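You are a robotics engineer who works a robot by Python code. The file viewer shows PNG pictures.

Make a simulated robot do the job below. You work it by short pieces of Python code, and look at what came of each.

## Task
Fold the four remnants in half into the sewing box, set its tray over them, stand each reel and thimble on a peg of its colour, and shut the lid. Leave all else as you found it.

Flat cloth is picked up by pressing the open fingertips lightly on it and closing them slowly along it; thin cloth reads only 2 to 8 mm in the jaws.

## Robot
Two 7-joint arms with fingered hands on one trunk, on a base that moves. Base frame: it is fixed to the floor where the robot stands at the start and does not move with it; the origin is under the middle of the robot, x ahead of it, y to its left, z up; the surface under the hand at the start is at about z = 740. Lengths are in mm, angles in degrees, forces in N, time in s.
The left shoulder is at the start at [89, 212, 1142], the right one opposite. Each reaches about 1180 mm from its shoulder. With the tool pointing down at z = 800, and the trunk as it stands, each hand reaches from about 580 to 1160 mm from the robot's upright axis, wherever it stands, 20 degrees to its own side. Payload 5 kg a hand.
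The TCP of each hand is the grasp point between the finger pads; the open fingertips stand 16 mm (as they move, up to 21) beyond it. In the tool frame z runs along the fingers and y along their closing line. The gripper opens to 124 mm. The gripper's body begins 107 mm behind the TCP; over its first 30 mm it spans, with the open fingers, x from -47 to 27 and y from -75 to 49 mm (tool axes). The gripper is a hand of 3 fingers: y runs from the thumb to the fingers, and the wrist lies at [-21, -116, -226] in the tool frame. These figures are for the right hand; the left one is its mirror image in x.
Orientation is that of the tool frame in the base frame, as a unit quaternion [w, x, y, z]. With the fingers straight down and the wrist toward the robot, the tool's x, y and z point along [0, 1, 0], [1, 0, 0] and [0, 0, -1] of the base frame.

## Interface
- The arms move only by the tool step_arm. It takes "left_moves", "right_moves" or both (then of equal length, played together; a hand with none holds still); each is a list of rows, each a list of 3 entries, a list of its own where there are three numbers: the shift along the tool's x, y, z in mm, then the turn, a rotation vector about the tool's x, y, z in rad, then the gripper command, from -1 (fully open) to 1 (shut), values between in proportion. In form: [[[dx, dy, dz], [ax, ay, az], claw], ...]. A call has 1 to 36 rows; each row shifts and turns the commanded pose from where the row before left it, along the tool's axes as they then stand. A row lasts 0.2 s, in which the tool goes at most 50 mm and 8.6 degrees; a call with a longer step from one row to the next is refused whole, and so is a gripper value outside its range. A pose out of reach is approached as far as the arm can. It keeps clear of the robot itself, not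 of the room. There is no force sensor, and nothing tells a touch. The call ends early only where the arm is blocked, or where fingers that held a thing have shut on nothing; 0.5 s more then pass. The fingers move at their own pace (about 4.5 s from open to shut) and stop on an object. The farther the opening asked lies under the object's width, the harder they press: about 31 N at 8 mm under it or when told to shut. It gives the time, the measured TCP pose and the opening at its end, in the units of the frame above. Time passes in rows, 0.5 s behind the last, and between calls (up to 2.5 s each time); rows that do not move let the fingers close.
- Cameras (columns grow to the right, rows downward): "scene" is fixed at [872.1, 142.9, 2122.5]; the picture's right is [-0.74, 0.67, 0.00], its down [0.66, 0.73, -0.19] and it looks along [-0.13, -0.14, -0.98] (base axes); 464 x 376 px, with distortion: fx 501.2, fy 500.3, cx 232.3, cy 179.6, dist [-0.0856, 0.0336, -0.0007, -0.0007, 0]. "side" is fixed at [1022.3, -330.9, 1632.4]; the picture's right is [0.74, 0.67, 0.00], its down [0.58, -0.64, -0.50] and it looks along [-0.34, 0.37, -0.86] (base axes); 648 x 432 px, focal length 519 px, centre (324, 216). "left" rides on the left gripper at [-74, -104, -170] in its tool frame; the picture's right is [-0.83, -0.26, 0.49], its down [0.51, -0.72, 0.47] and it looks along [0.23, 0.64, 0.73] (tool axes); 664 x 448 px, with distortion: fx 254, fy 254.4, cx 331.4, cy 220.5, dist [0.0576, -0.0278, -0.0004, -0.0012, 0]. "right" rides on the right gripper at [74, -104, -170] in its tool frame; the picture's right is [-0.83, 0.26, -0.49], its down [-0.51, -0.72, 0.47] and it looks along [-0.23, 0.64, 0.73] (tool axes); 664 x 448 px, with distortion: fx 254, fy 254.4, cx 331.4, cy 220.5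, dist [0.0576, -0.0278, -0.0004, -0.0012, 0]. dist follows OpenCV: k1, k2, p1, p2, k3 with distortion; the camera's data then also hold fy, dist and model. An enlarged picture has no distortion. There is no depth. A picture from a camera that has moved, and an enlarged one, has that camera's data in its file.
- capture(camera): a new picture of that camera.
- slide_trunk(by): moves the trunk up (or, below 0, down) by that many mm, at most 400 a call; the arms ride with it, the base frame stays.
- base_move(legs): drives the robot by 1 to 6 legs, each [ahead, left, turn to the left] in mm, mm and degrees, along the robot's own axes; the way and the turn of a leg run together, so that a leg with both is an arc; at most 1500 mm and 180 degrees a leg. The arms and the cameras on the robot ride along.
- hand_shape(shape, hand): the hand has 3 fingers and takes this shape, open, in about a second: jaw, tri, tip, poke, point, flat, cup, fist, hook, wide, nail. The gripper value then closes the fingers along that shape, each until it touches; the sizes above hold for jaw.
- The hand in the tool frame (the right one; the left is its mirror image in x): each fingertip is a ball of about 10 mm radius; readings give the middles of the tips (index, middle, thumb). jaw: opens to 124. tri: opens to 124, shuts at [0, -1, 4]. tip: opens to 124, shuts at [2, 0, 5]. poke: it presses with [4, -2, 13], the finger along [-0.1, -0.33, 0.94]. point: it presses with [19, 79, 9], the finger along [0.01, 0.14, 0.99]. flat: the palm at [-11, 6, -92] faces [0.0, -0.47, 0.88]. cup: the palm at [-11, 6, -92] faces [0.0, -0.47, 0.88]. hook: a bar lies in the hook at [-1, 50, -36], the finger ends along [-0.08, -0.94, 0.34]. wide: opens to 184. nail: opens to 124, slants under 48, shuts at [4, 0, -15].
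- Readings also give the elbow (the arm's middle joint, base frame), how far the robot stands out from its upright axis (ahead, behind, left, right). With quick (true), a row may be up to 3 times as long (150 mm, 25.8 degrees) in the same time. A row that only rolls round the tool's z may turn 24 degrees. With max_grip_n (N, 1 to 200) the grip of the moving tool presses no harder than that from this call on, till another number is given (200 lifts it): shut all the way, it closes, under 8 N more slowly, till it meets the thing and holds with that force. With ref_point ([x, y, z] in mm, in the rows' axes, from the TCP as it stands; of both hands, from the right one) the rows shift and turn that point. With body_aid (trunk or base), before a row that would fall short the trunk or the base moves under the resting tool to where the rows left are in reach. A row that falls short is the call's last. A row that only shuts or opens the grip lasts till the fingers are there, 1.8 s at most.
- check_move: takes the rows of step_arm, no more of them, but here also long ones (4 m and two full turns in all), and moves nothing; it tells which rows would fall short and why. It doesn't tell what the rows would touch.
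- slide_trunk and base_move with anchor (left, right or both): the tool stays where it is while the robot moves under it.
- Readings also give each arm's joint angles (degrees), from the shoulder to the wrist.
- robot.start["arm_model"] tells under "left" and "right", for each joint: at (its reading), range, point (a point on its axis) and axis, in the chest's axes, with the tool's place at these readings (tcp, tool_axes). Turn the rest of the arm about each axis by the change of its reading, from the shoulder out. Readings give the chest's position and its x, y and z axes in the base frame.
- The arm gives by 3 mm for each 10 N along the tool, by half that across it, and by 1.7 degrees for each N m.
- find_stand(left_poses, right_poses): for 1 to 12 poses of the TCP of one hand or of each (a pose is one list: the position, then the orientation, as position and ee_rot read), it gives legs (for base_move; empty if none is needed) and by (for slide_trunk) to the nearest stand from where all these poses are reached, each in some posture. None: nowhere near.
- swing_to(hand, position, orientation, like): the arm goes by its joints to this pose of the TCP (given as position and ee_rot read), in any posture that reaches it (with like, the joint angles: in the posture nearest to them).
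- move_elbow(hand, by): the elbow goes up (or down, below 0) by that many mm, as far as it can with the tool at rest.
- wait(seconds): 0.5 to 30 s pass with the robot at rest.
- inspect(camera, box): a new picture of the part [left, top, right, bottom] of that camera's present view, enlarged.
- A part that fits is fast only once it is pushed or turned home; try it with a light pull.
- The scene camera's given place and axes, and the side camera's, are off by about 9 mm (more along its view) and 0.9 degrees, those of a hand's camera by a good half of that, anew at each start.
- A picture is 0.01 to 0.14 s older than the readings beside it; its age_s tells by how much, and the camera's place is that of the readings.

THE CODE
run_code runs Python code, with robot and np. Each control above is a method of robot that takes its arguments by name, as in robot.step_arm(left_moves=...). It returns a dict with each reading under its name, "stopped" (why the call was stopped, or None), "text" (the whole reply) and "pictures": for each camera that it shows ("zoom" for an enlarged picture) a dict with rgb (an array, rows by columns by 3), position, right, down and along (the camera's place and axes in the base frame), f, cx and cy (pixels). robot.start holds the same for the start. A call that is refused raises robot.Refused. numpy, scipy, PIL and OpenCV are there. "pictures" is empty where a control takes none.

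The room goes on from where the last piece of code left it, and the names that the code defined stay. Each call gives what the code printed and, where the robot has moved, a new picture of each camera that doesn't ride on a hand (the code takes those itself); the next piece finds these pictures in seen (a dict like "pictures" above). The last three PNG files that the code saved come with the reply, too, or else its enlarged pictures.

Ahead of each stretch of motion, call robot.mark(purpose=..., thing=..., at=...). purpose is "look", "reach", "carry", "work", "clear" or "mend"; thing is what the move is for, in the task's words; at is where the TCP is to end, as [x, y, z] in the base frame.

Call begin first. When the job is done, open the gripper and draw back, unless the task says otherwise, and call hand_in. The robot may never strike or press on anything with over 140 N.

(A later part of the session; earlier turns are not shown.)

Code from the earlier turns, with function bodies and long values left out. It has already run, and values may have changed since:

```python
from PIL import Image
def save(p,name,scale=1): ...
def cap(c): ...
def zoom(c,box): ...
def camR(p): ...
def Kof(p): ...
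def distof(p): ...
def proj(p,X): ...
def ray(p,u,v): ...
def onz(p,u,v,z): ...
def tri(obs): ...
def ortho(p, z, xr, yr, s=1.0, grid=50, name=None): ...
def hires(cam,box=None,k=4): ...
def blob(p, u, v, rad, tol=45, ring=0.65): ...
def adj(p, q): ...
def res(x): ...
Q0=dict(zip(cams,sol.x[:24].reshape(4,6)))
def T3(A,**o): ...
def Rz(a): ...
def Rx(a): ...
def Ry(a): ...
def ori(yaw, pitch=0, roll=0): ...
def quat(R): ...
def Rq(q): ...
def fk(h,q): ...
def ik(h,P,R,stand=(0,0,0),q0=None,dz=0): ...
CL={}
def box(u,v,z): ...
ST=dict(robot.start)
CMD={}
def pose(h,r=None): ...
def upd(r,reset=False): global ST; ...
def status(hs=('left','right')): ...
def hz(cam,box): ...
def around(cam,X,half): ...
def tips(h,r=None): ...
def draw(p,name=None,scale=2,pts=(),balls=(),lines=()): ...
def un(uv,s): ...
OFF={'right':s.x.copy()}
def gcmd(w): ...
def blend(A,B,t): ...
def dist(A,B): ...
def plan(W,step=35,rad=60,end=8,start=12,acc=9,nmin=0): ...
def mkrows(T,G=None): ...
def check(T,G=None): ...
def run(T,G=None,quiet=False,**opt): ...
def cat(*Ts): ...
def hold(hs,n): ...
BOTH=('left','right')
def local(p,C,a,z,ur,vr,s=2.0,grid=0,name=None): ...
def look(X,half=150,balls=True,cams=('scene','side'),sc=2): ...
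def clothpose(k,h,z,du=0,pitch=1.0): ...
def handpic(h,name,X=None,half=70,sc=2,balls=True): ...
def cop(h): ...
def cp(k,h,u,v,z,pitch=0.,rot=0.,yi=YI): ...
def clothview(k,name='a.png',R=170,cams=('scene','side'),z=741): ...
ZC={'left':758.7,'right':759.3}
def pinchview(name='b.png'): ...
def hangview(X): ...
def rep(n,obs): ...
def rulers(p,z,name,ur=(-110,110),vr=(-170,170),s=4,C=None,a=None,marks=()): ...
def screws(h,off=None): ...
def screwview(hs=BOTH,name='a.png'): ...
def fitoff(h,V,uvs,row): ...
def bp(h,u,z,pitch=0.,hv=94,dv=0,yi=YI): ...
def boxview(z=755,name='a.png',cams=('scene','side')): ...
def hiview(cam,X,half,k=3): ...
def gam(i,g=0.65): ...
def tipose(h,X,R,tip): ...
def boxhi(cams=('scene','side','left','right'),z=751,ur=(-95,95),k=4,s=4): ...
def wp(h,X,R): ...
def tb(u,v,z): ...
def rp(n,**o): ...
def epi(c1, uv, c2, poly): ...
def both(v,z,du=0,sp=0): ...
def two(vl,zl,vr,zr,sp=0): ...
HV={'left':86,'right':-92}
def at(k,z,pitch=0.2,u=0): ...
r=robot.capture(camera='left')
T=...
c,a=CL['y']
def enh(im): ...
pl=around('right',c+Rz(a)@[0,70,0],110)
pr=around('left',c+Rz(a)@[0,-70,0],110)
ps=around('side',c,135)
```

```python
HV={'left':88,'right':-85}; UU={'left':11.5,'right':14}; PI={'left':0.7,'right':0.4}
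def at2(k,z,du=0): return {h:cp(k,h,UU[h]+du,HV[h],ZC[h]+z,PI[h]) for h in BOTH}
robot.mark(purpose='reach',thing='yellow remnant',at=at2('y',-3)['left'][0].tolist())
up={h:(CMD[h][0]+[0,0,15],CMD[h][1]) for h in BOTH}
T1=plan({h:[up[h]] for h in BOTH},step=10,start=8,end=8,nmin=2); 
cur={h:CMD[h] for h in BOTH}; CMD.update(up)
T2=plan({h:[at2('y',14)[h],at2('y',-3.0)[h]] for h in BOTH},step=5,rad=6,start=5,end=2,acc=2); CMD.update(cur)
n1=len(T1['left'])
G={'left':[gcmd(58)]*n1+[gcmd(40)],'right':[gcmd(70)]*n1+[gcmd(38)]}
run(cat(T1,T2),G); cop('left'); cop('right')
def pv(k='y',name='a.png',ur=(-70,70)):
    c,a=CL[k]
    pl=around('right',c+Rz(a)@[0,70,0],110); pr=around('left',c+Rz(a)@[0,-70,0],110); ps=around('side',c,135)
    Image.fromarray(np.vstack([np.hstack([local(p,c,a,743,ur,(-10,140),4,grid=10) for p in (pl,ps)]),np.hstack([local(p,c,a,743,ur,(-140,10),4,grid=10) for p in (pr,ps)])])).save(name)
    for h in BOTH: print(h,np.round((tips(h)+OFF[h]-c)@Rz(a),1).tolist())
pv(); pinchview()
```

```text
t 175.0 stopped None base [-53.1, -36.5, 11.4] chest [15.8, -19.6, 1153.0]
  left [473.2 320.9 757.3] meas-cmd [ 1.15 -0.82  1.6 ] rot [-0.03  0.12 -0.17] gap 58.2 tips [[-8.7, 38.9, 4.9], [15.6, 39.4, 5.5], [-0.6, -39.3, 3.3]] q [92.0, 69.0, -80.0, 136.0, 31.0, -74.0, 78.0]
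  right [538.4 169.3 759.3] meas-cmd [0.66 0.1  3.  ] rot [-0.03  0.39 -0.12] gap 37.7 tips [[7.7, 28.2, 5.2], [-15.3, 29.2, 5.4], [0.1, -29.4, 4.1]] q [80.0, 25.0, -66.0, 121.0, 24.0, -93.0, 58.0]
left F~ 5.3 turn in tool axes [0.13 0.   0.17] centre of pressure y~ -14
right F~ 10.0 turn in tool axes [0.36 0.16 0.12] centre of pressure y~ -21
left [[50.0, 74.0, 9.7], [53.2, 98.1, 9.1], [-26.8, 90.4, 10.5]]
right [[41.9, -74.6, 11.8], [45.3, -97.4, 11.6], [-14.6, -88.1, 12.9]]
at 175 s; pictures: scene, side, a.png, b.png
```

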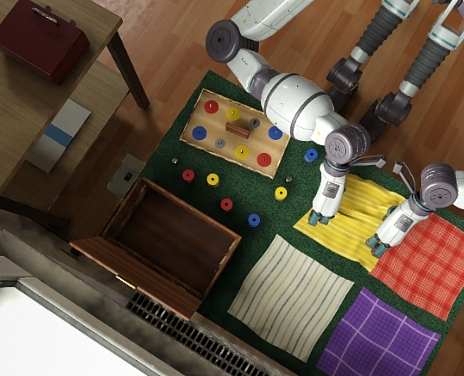

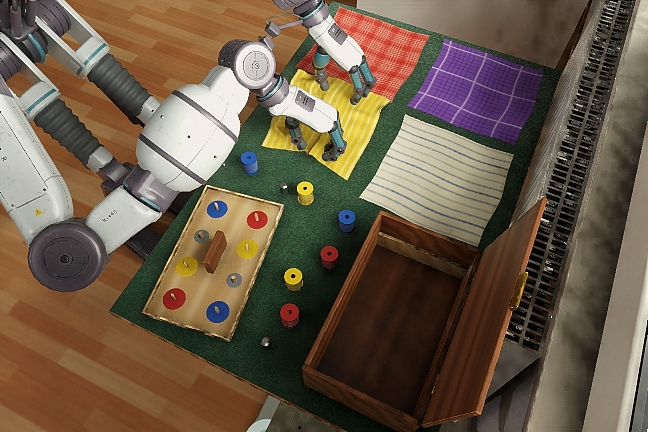

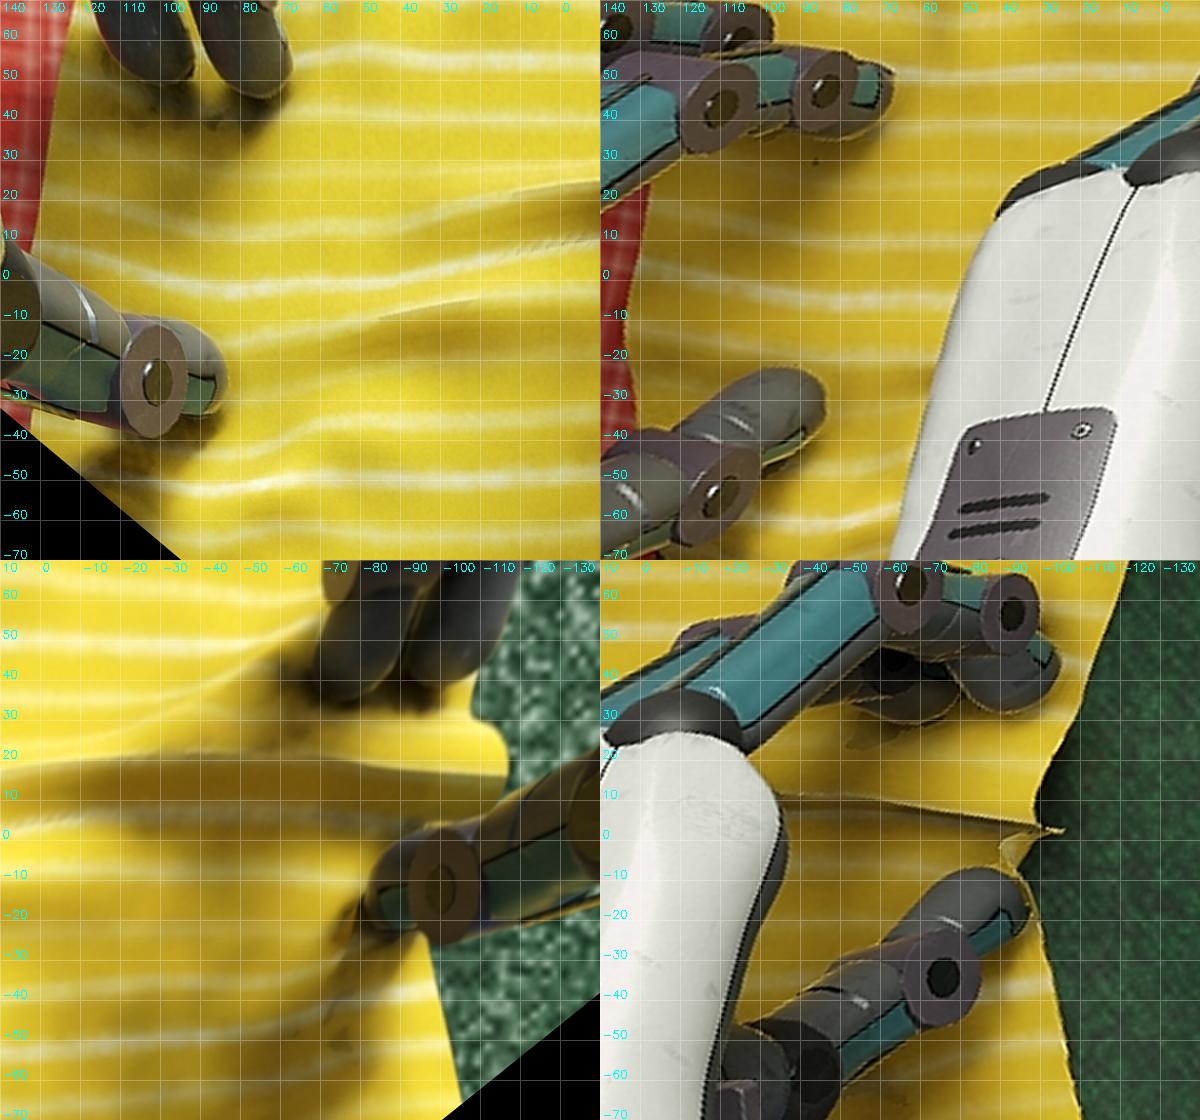

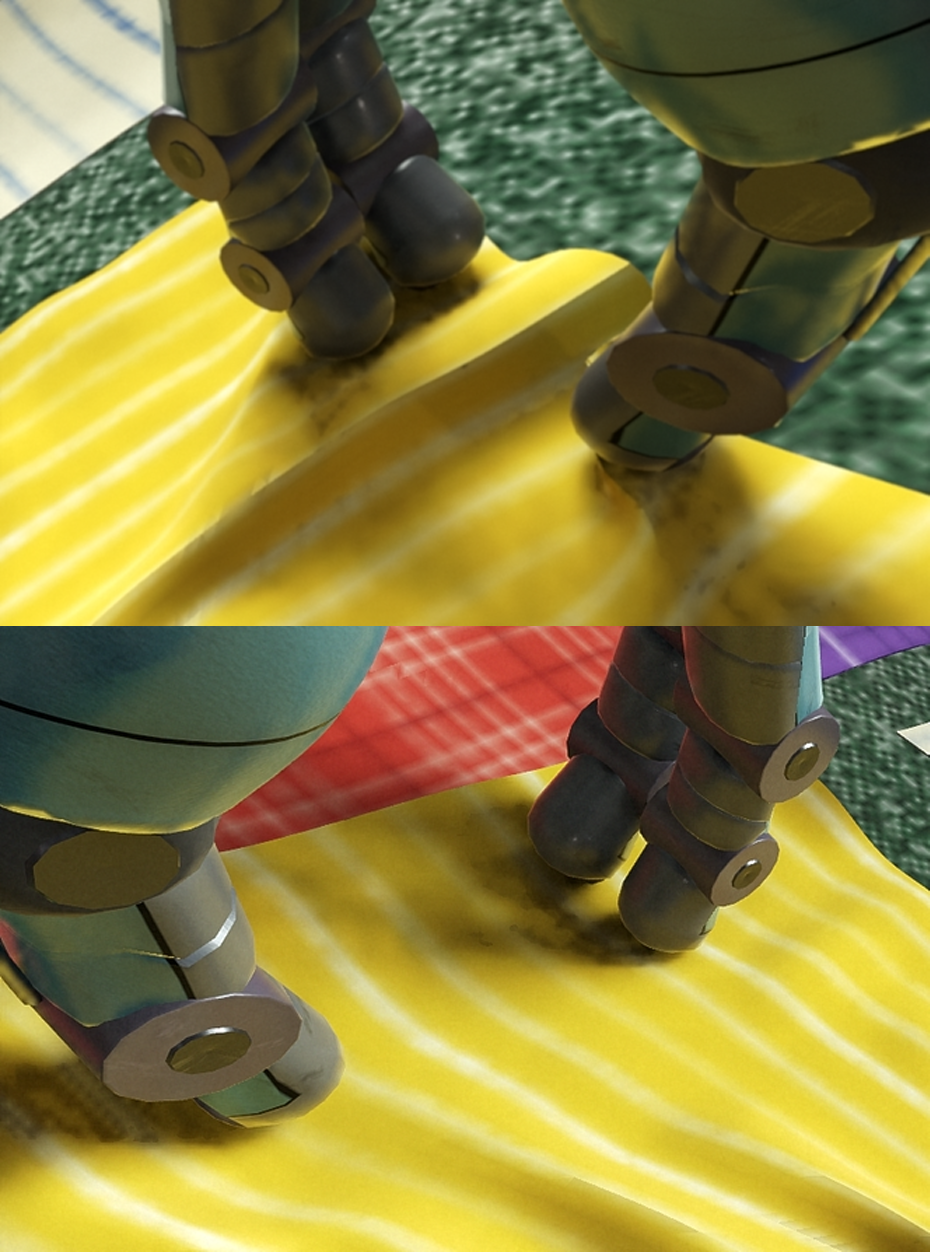

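```python
UU['left']=8.5
T=plan({'left':[at2('y',5)['left']]},step=6,start=6,end=4,nmin=2)
run(cat(T,{'left':[T['left'][-1]]*3}),gcmd(39)); print(ST['text'][:300])
```

```text
t 176.1 stopped None base [-53.1, -36.5, 11.4] chest [16.0, -19.1, 1153.0]
  left [469.8 319.9 761.4] meas-cmd [ 0.53 -0.71 -2.3 ] rot [ 0.01 -0.2  -0.17] gap 58.0 tips [[-8.7, 38.9, 4.9], [15.6, 39.4, 5.5], [0.3, -39.9, 4.4]] q [92.0, 69.0, -80.0, 137.0, 31.0, -74.0, 79.0]
clock: 176.1
left_position: [469.8, 319.9, 761.4]
left_ee_rot: [0.005, 0.605, 0.796, 0.006]
left_finger_gap: 58.0
left_shape: jaw
left_fingertips: [[-8.7, 38.9, 4.9], [15.6, 39.4, 5.5], [0.3, -39.9, 4.4]]
left_joint angles: [91.8, 69.3, -80.1, 136.6, 30.8, -74.3, 78.6]
left_elbow: [77.0, 653.0, 1040
at 176 s; pictures: scene, side
```

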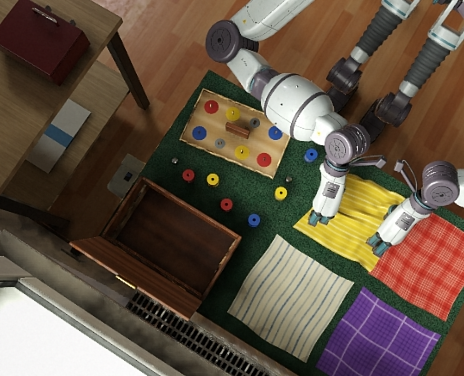

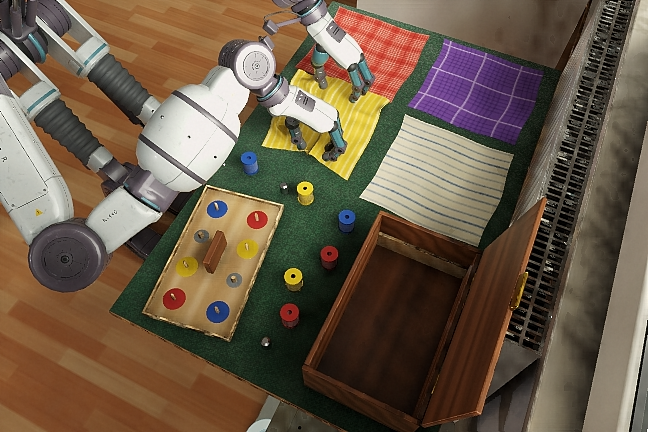

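```python
T={'left':[at2('y',8)['left']]*5}
run(T,[gcmd(64),gcmd(64),gcmd(39),gcmd(39),gcmd(39)])
if ST['left_finger_gap']<45:
    run(plan({'left':[at2('y',-3)['left']]},step=5,start=5,end=2,acc=2)); cop('left'); cop('right'); pv()
```

```text
t 180.3 stopped None base [-53.1, -36.5, 11.4] chest [16.0, -19.1, 1153.3]
  left [469.7 319.8 765. ] meas-cmd [ 0.43 -0.81 -1.7 ] rot [ 0.01 -0.2  -0.17] gap 40.3 tips [[-9.2, 28.6, 5.5], [15.4, 29.2, 5.2], [-0.2, -31.2, 3.9]] q [93.0, 69.0, -81.0, 137.0, 31.0, -74.0, 79.0]
t 181.6 stopped None base [-53.1, -36.5, 11.4] chest [15.6, -19.5, 1153.4]
  left [470.7 319.2 757.8] meas-cmd [ 1.43 -1.41  2.1 ] rot [-0.01 -0.04 -0.17] gap 39.0 tips [[-9.2, 28.6, 5.5], [15.4, 29.2, 5.2], [0.2, -29.3, 4.1]] q [92.0, 69.0, -81.0, 136.0, 31.0, -74.0, 79.0]
left F~ 7.0 turn in tool axes [-0.03 -0.02  0.17] centre of pressure y~ 3
right F~ 10.0 turn in tool axes [0.26 0.22 0.12] centre of pressure y~ -15
left [[36.8, 73.9, 9.6], [40.1, 98.3, 9.9], [-19.7, 89.5, 10.2]]
right [[43.5, -74.2, 11.9], [46.2, -97.8, 11.6], [-15.0, -89.1, 13.7]]
at 182 s; pictures: scene, side, a.png
```

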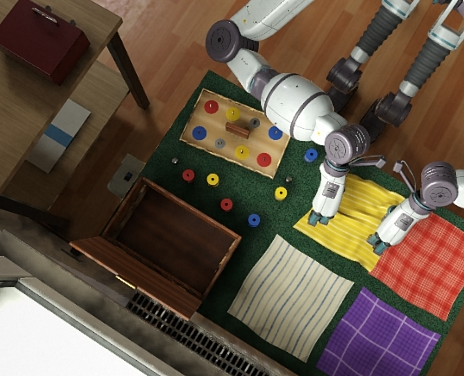

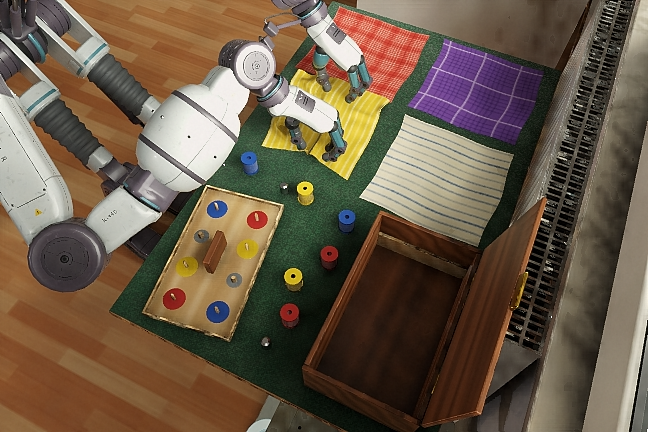

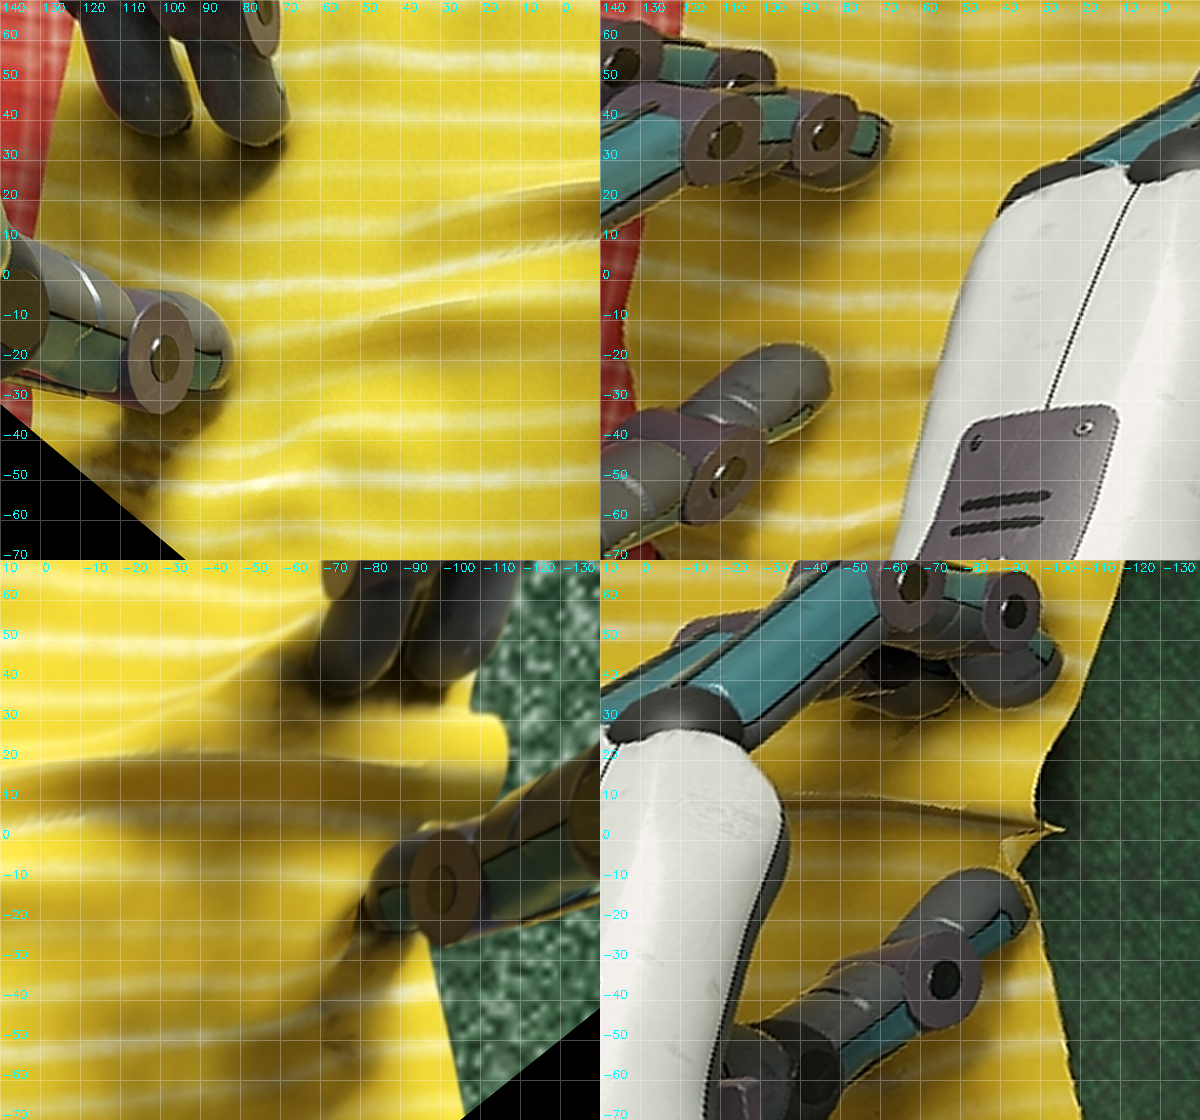

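```python
robot.mark(purpose='work',thing='yellow remnant: pinch the middle line',at=CMD['left'][0].tolist())
run(hold(BOTH,2),1); cop('left'); cop('right')
clothview('y'); pinchview(); draw(around('side',CL['y'][0],130),'c.png',2)
```

```text
t 184.3 stopped None base [-53.1, -36.5, 11.4] chest [15.7, -19.2, 1153.4]
  left [470.1 319.4 755.1] meas-cmd [ 0.83 -1.21 -0.6 ] rot [ 0.01 -0.2  -0.17] gap 0.0 tips [[-9.2, -0.8, 4.0], [13.8, -3.5, 2.7], [0.6, -10.8, 0.4]] q [92.0, 69.0, -81.0, 136.0, 30.0, -74.0, 79.0]
  right [538.1 169.4 758.3] meas-cmd [0.36 0.2  2.  ] rot [ 0.07  0.33 -0.12] gap 0.0 tips [[7.9, 0.3, 4.8], [-16.4, -4.2, 1.5], [0.4, -16.1, 2.8]] q [80.0, 25.0, -66.0, 121.0, 24.0, -93.0, 58.0]
left F~ -2.0 turn in tool axes [-0.19 -0.04  0.17] centre of pressure y~ 114
right F~ 6.7 turn in tool axes [0.26 0.22 0.12] centre of pressure y~ -23
at 184 s; pictures: scene, side, a.png, b.png, c.png
```

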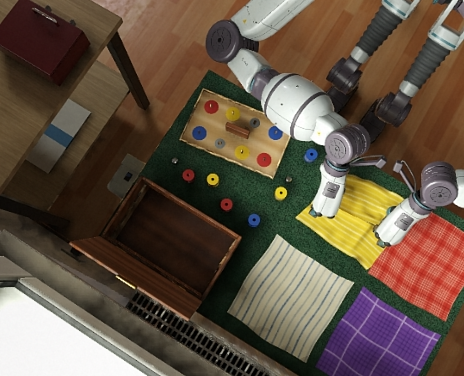

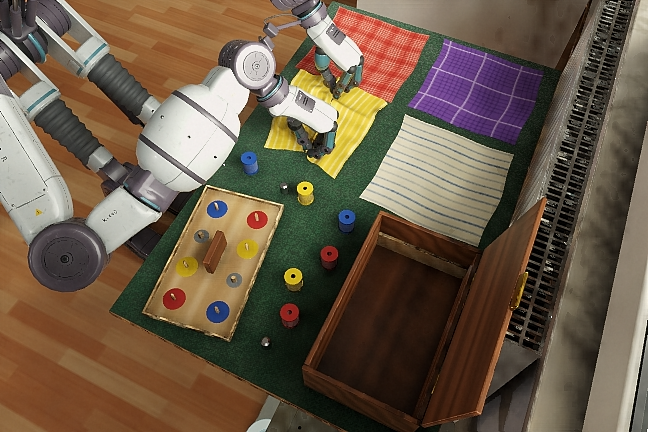

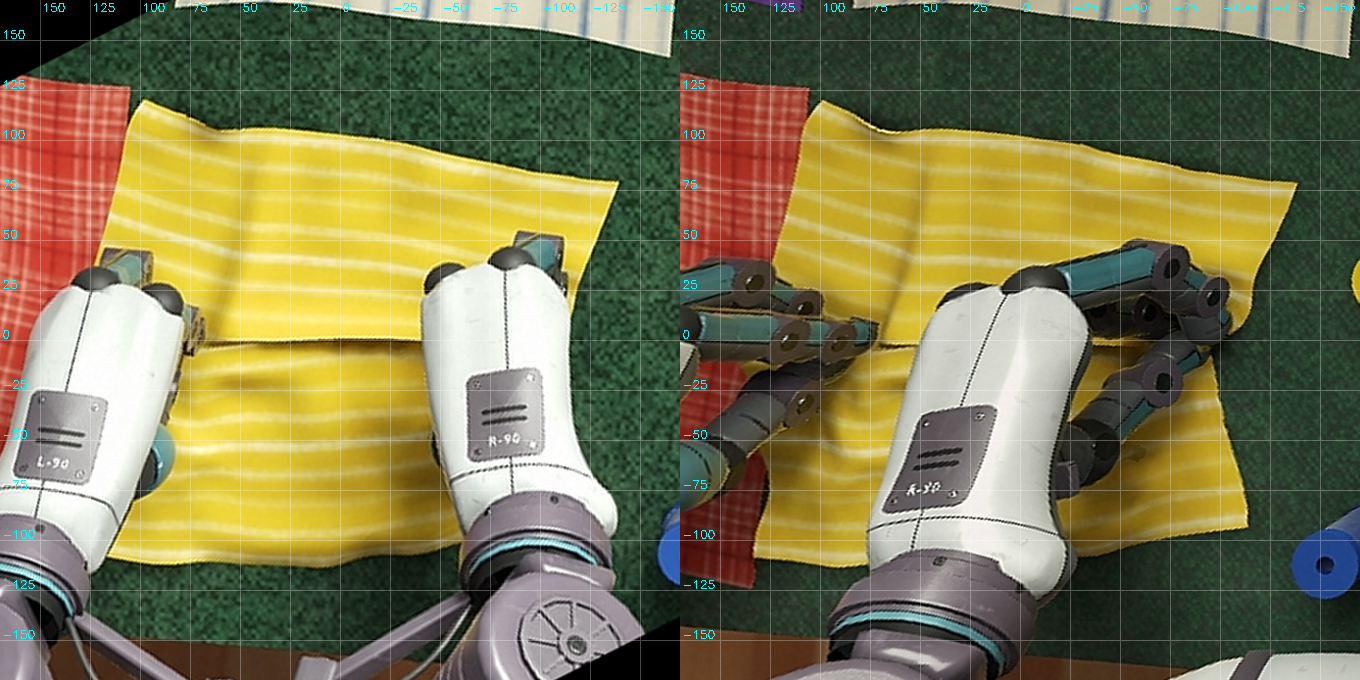

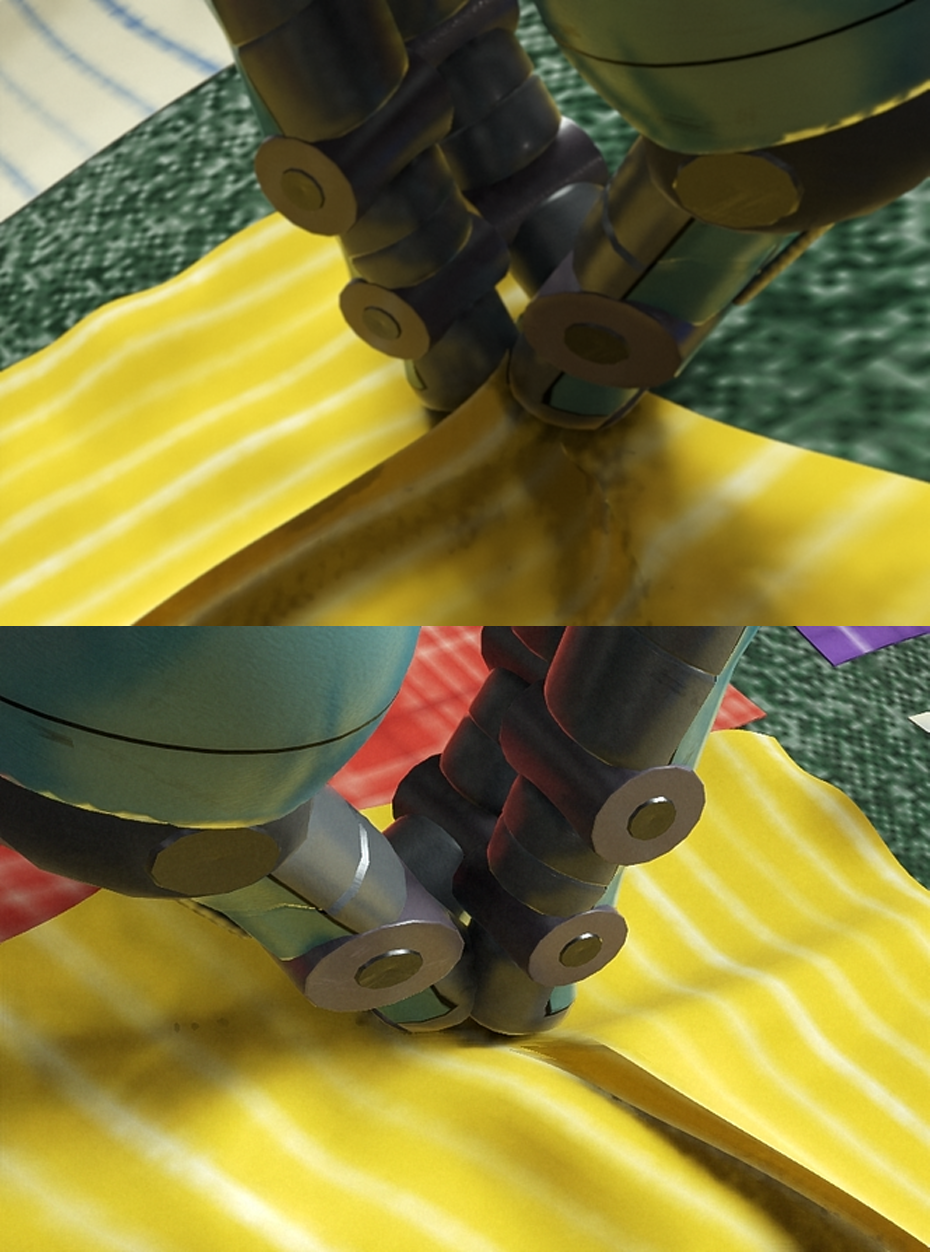

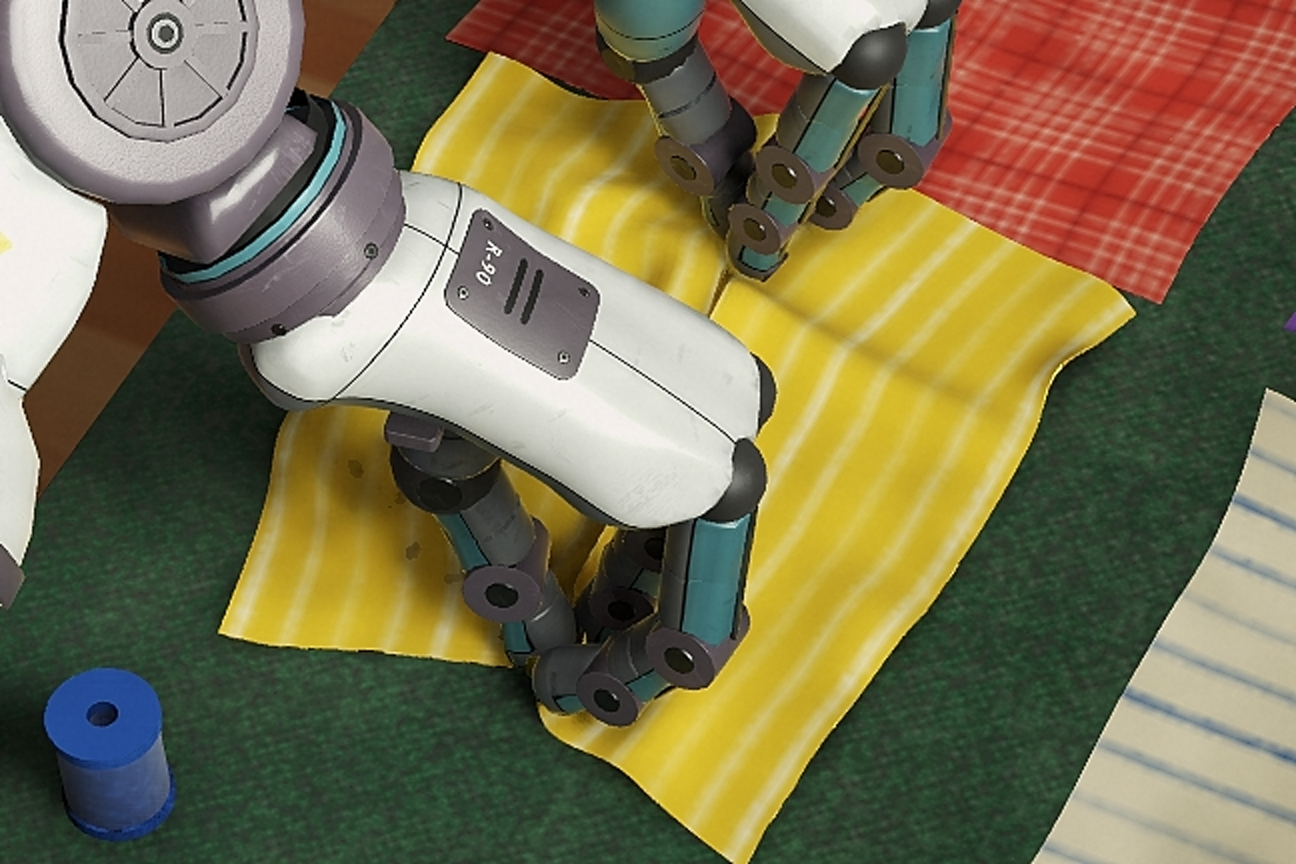

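```python
robot.mark(purpose='carry',thing='yellow remnant',at=at2('y',35)['left'][0].tolist())
run(plan({h:[at2('y',35,du=-4)[h]] for h in BOTH},step=10,start=3,acc=1.5,end=6))
clothview('y'); pinchview(); draw(around('side',CL['y'][0],130),'c.png',2)
```

```text
STOPPED clock: 185.2
left_position: [470.4, 319.5, 755.3]
left_ee_rot: [0.004, 0.605, 0.796, 0.006]
left_finger_gap: 0.0
left_shape: jaw
left_fingertips: [[-9.2, -0.8, 4.0], [13.8, -3.5, 2.7], [0.6, -10.8, 0.4]]
left_joint angles: [92.1, 69.1, -81.4, 136.2, 30.2, -73.7, 79.1]
left_elbow: [78.0, 653.0, 1041.0]
right_position: [538.0, 169.3, 758.6]
right_ee_rot: [0.0, 0.518, 0.855, 0.001]
right_finger_gap: 0.0
right_shape: jaw
right_fingertips: [[7.9, 0.3, 4.8], [-16.4, -4.2, 1.5], [0.4, -16.1, 2.8]]
right_joint angles: [79.9, 24.8, -65.6, 121.4, 23.4, -92.7, 58.3]
right_elbow: [437.9, -324.0, 844.8]
left joints allow a turn about the tool's z of: [250.0, -50.0]
right joints allow a turn about the tool's z of: [30.0, -240.0]
trunk travel left (down, up): [-334.0, 230.0]
robot x, y, heading: [-53.1, -36.5, 11.4]
stands out: [680.0, 290.0, 720.0, 470.0]
chest position: [16.3, -19.1, 1153.3]
chest axes: [[0.8188, 0.166, -0.5495], [-0.1986, 0.9801, 0.0001], [0.5386, 0.109, 0.8355]]
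stopped in row 1 (left hand): the held thing left the tool; the commanded pose is now the measured one
t 185.2 stopped stopped in row 1 (left hand): the held thing left the tool; the commanded pose is now the measured one base [-53.1, -36.5, 11.4] chest [16.3, -19.1, 1153.3]
  left [470.4 319.5 755.3] meas-cmd [0. 0. 0.] rot [0. 0. 0.] gap 0.0 tips [[-9.2, -0.8, 4.0], [13.8, -3.5, 2.7], [0.6, -10.8, 0.4]] q [92.0, 69.0, -81.0, 136.0, 30.0, -74.0, 79.0]
  right [538.  169.3 758.6] meas-cmd [0. 0. 0.] rot [0. 0. 0.] gap 0.0 tips [[7.9, 0.3, 4.8], [-16.4, -4.2, 1.5], [0.4, -16.1, 2.8]] q [80.0, 25.0, -66.0, 121.0, 23.0, -93.0, 58.0]
at 185 s; pictures: scene, side, a.png, b.png, c.png
```

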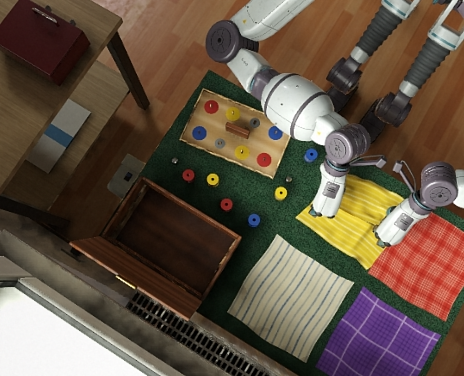

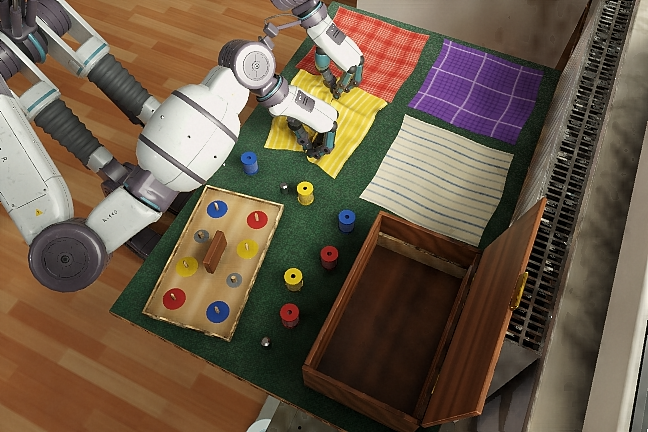

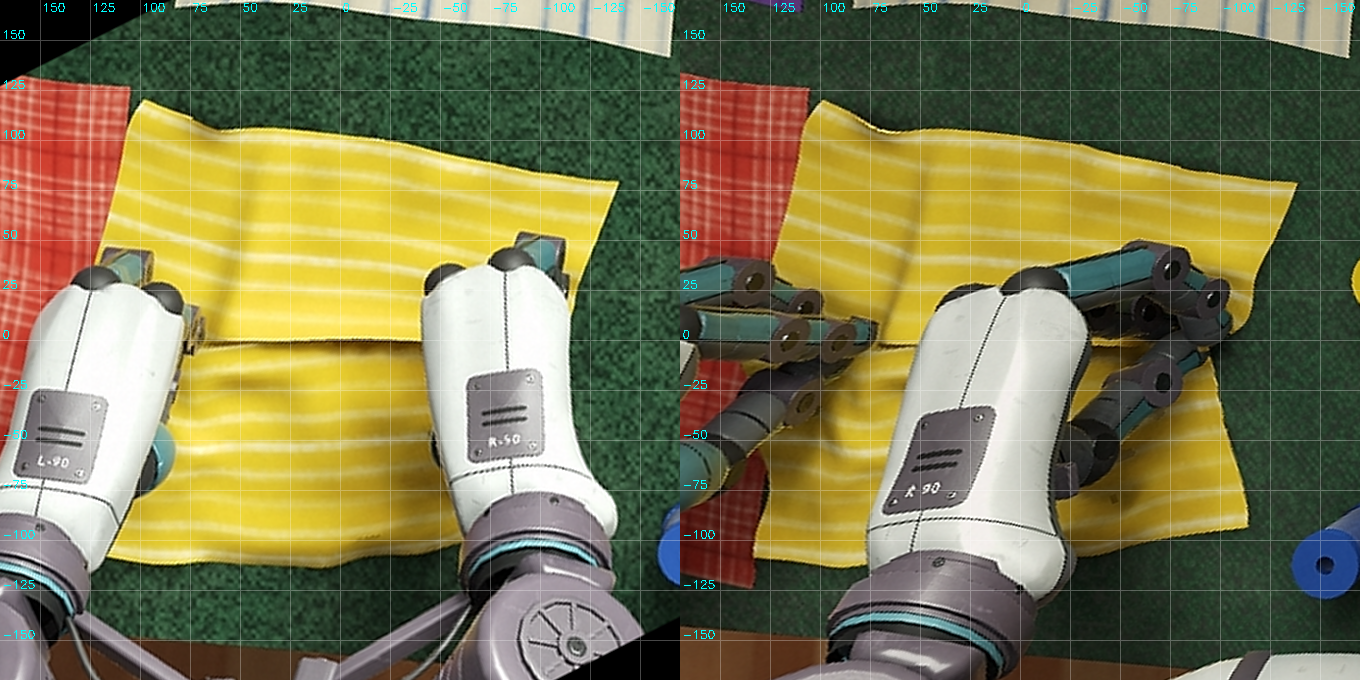

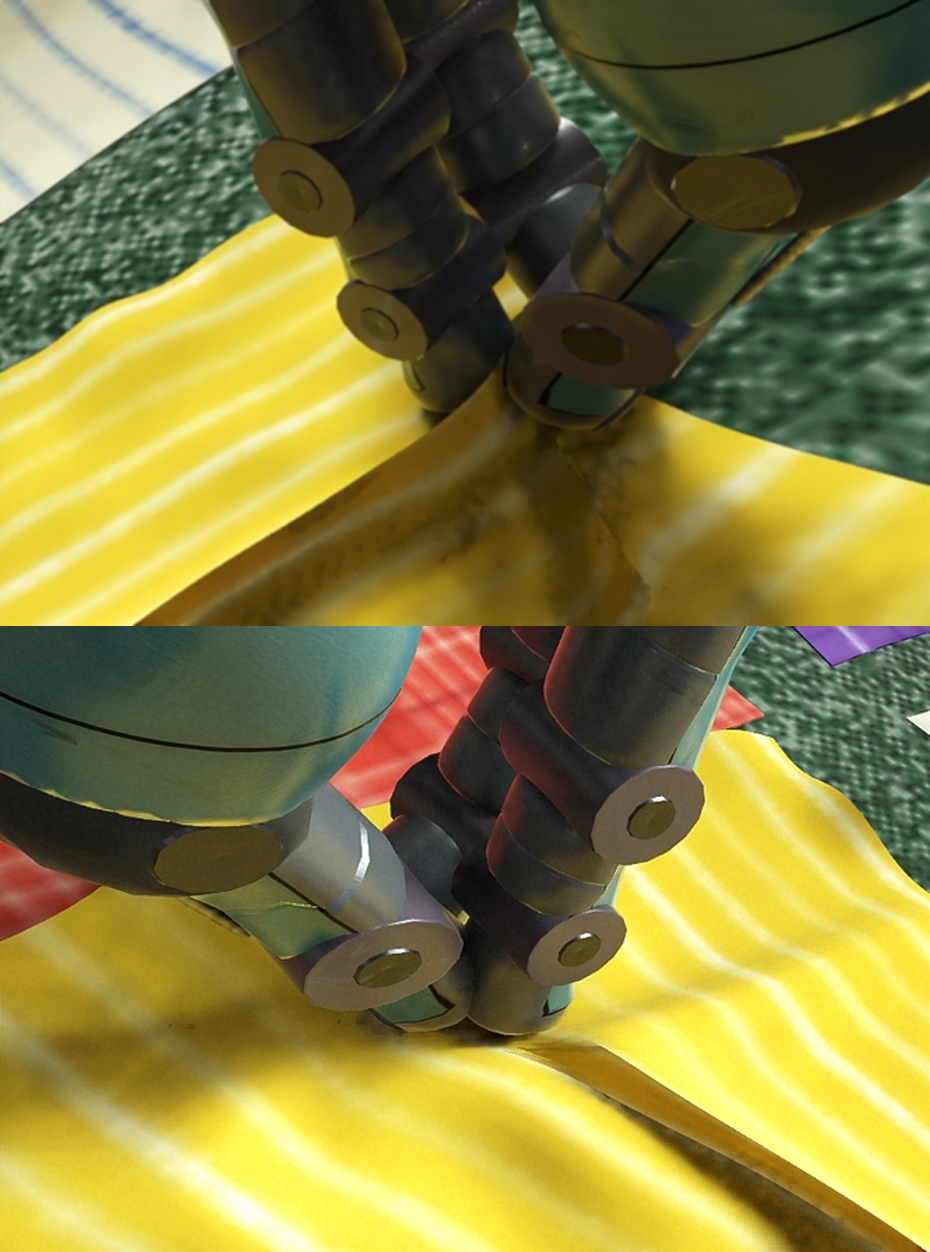

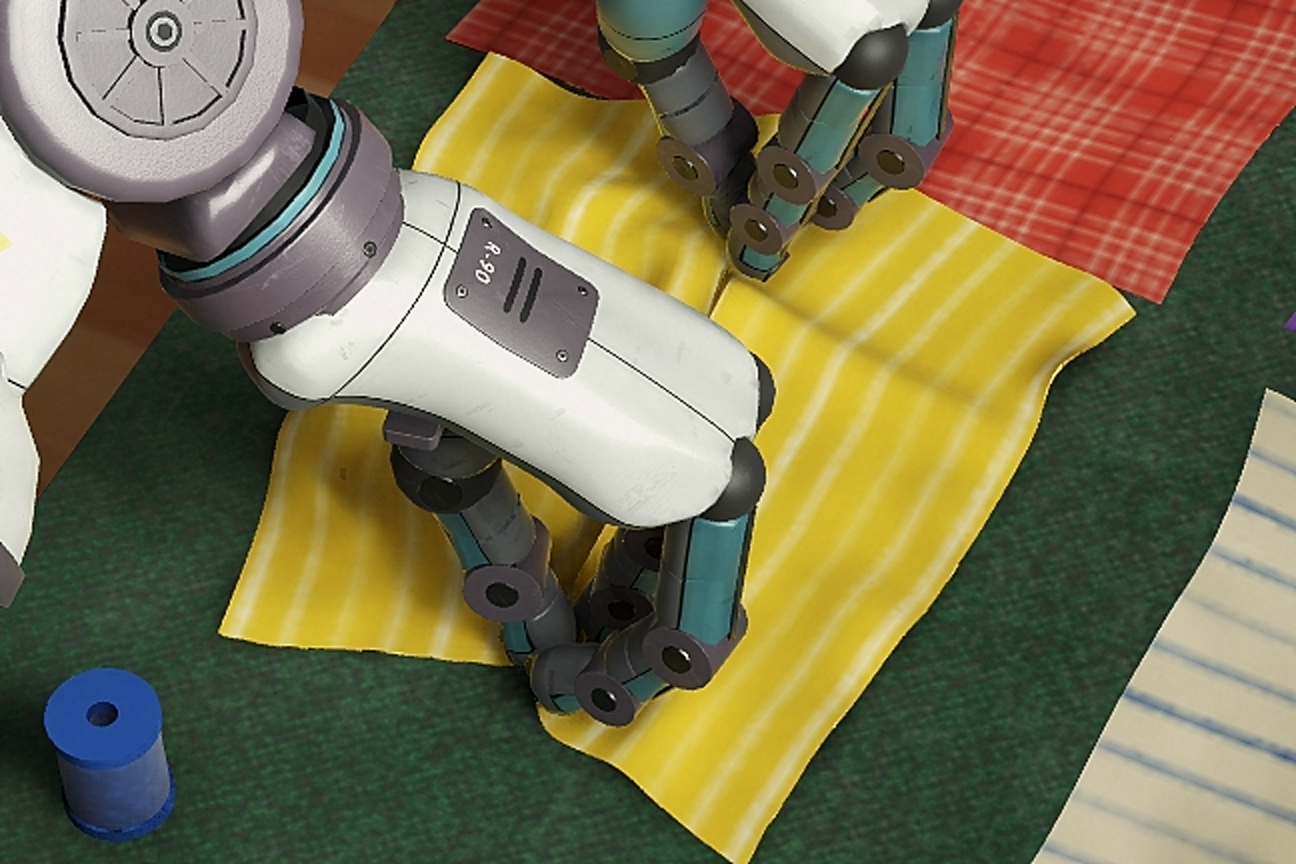

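```python
run(plan({h:[at2('y',25,du=-4)[h]] for h in BOTH},step=10,start=3,acc=1.5,end=6))
clothview('y'); pinchview(); draw(around('side',CL['y'][0],130),'c.png',2)
```

```text
t 187.1 stopped None base [-53.1, -36.5, 11.4] chest [16.5, -18.8, 1153.3]
  left [465.8 319.6 783.5] meas-cmd [ 0.25  0.47 -0.2 ] rot [ 0.1  -0.27 -0.17] gap 3.4 tips [[-9.8, 8.3, 6.8], [16.2, 6.1, 5.1], [0.8, -17.7, 2.8]] q [94.0, 70.0, -79.0, 138.0, 33.0, -76.0, 78.0]
  right [534.7 168.  783.6] meas-cmd [ 0.67  0.28 -0.7 ] rot [-0.09  0.29  0.04] gap 0.0 tips [[7.9, 0.3, 4.8], [-16.4, -4.2, 1.5], [0.4, -16.1, 2.8]] q [81.0, 24.0, -64.0, 123.0, 25.0, -96.0, 58.0]
at 187 s; pictures: scene, side, a.png, b.png, c.png
```

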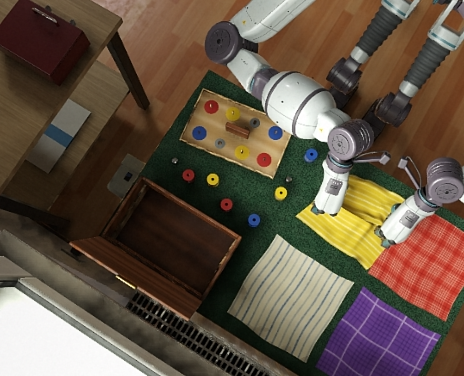

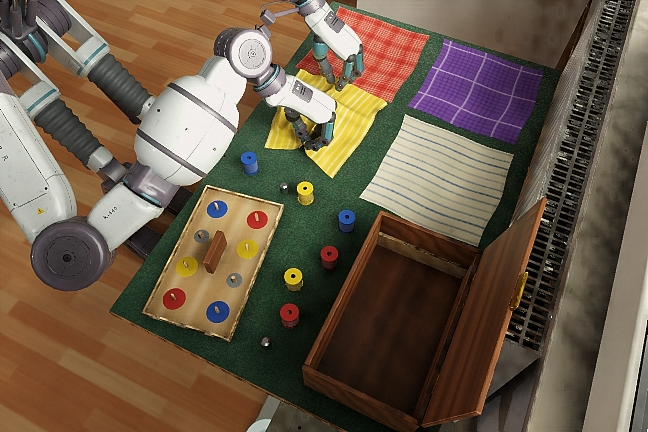

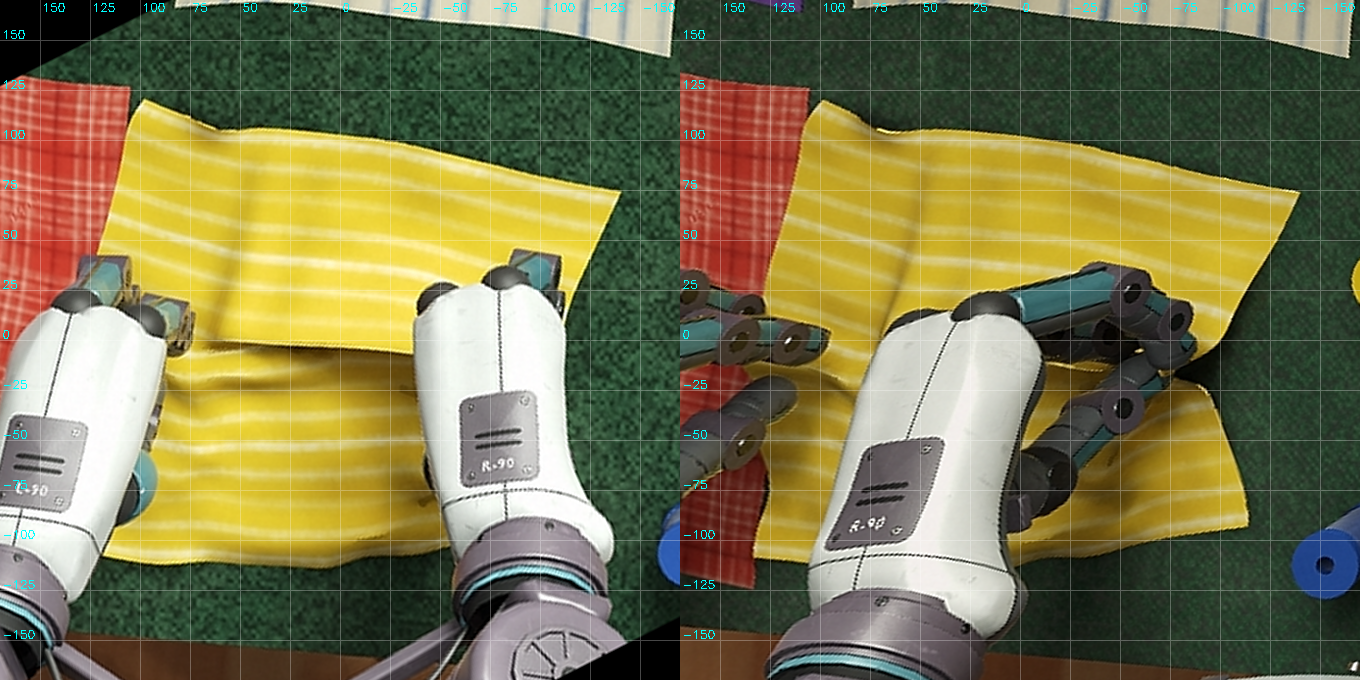

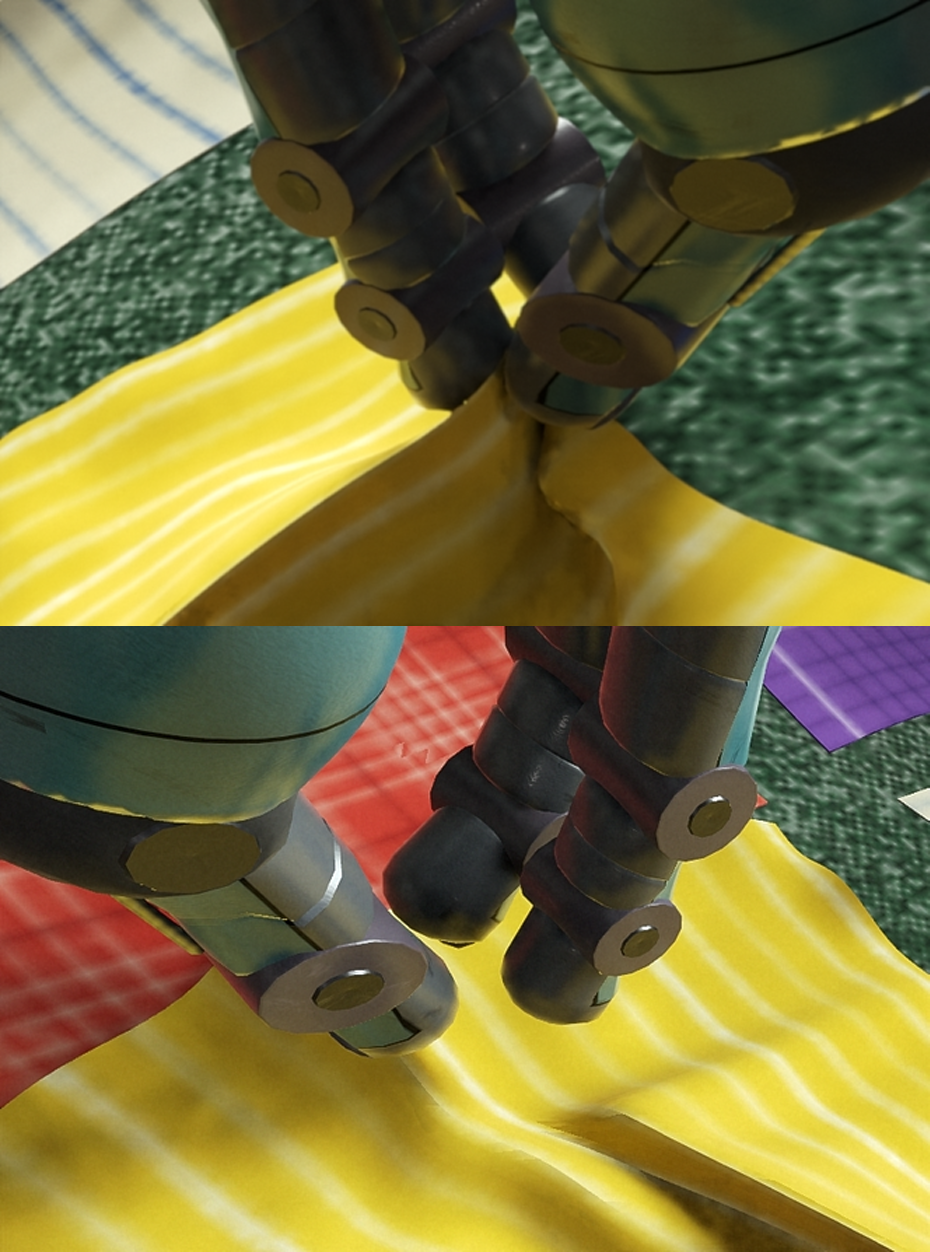

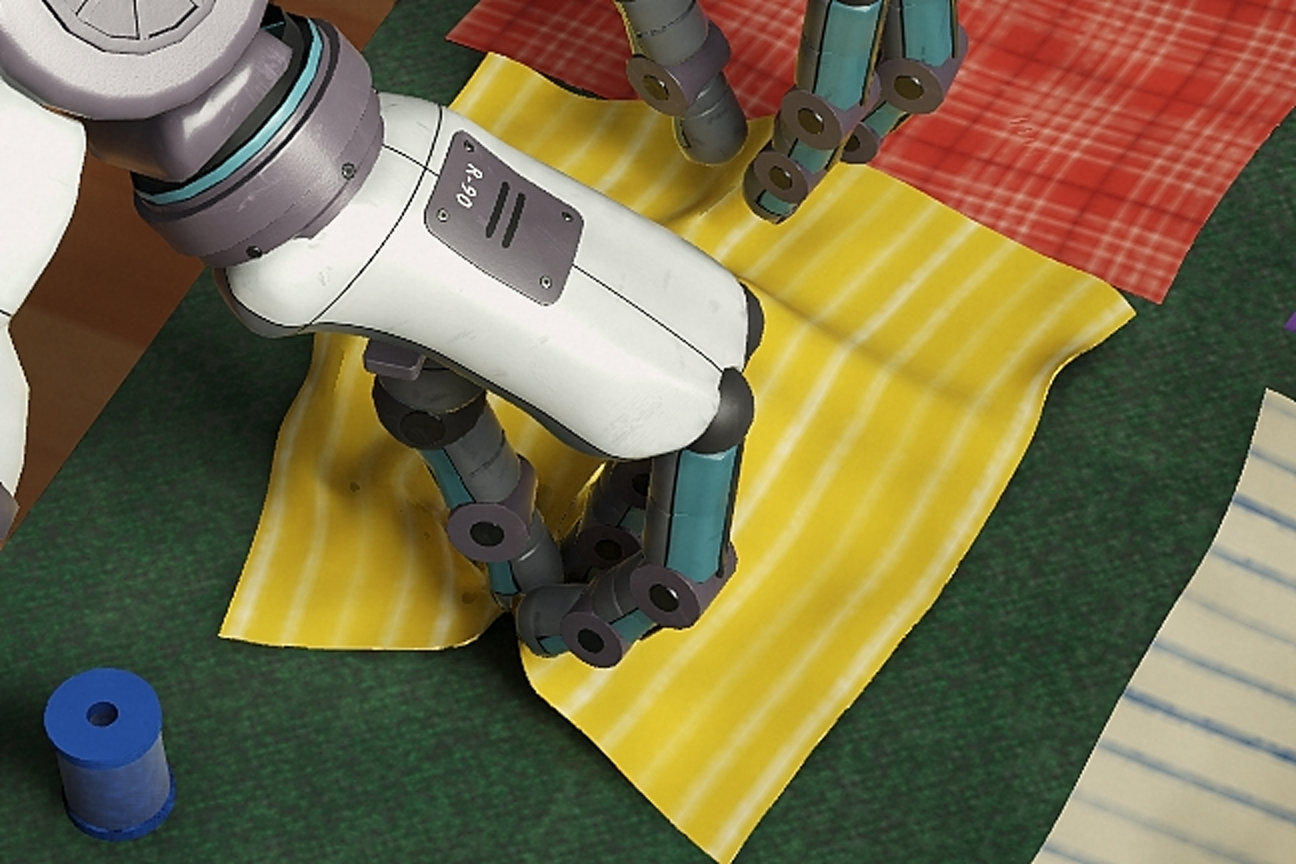

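```python
c,a=CL['y']
pl=around('right',c+Rz(a)@[0,70,0],150); ps=around('side',c,135); pc=around('scene',c,135); pw=adj(cap('left'),Q0['left'])
Image.fromarray(np.vstack([np.hstack([local(p,c,a,743,(-120,125),(0,150),3.2,grid=10) for p in (pl,ps,pc)])])).save('a.png')
draw(pw,'b.png',2); draw(adj(cap('right'),Q0['right']),'c.png',2)
```

```text
at 187 s; pictures: a.png, b.png, c.png
```

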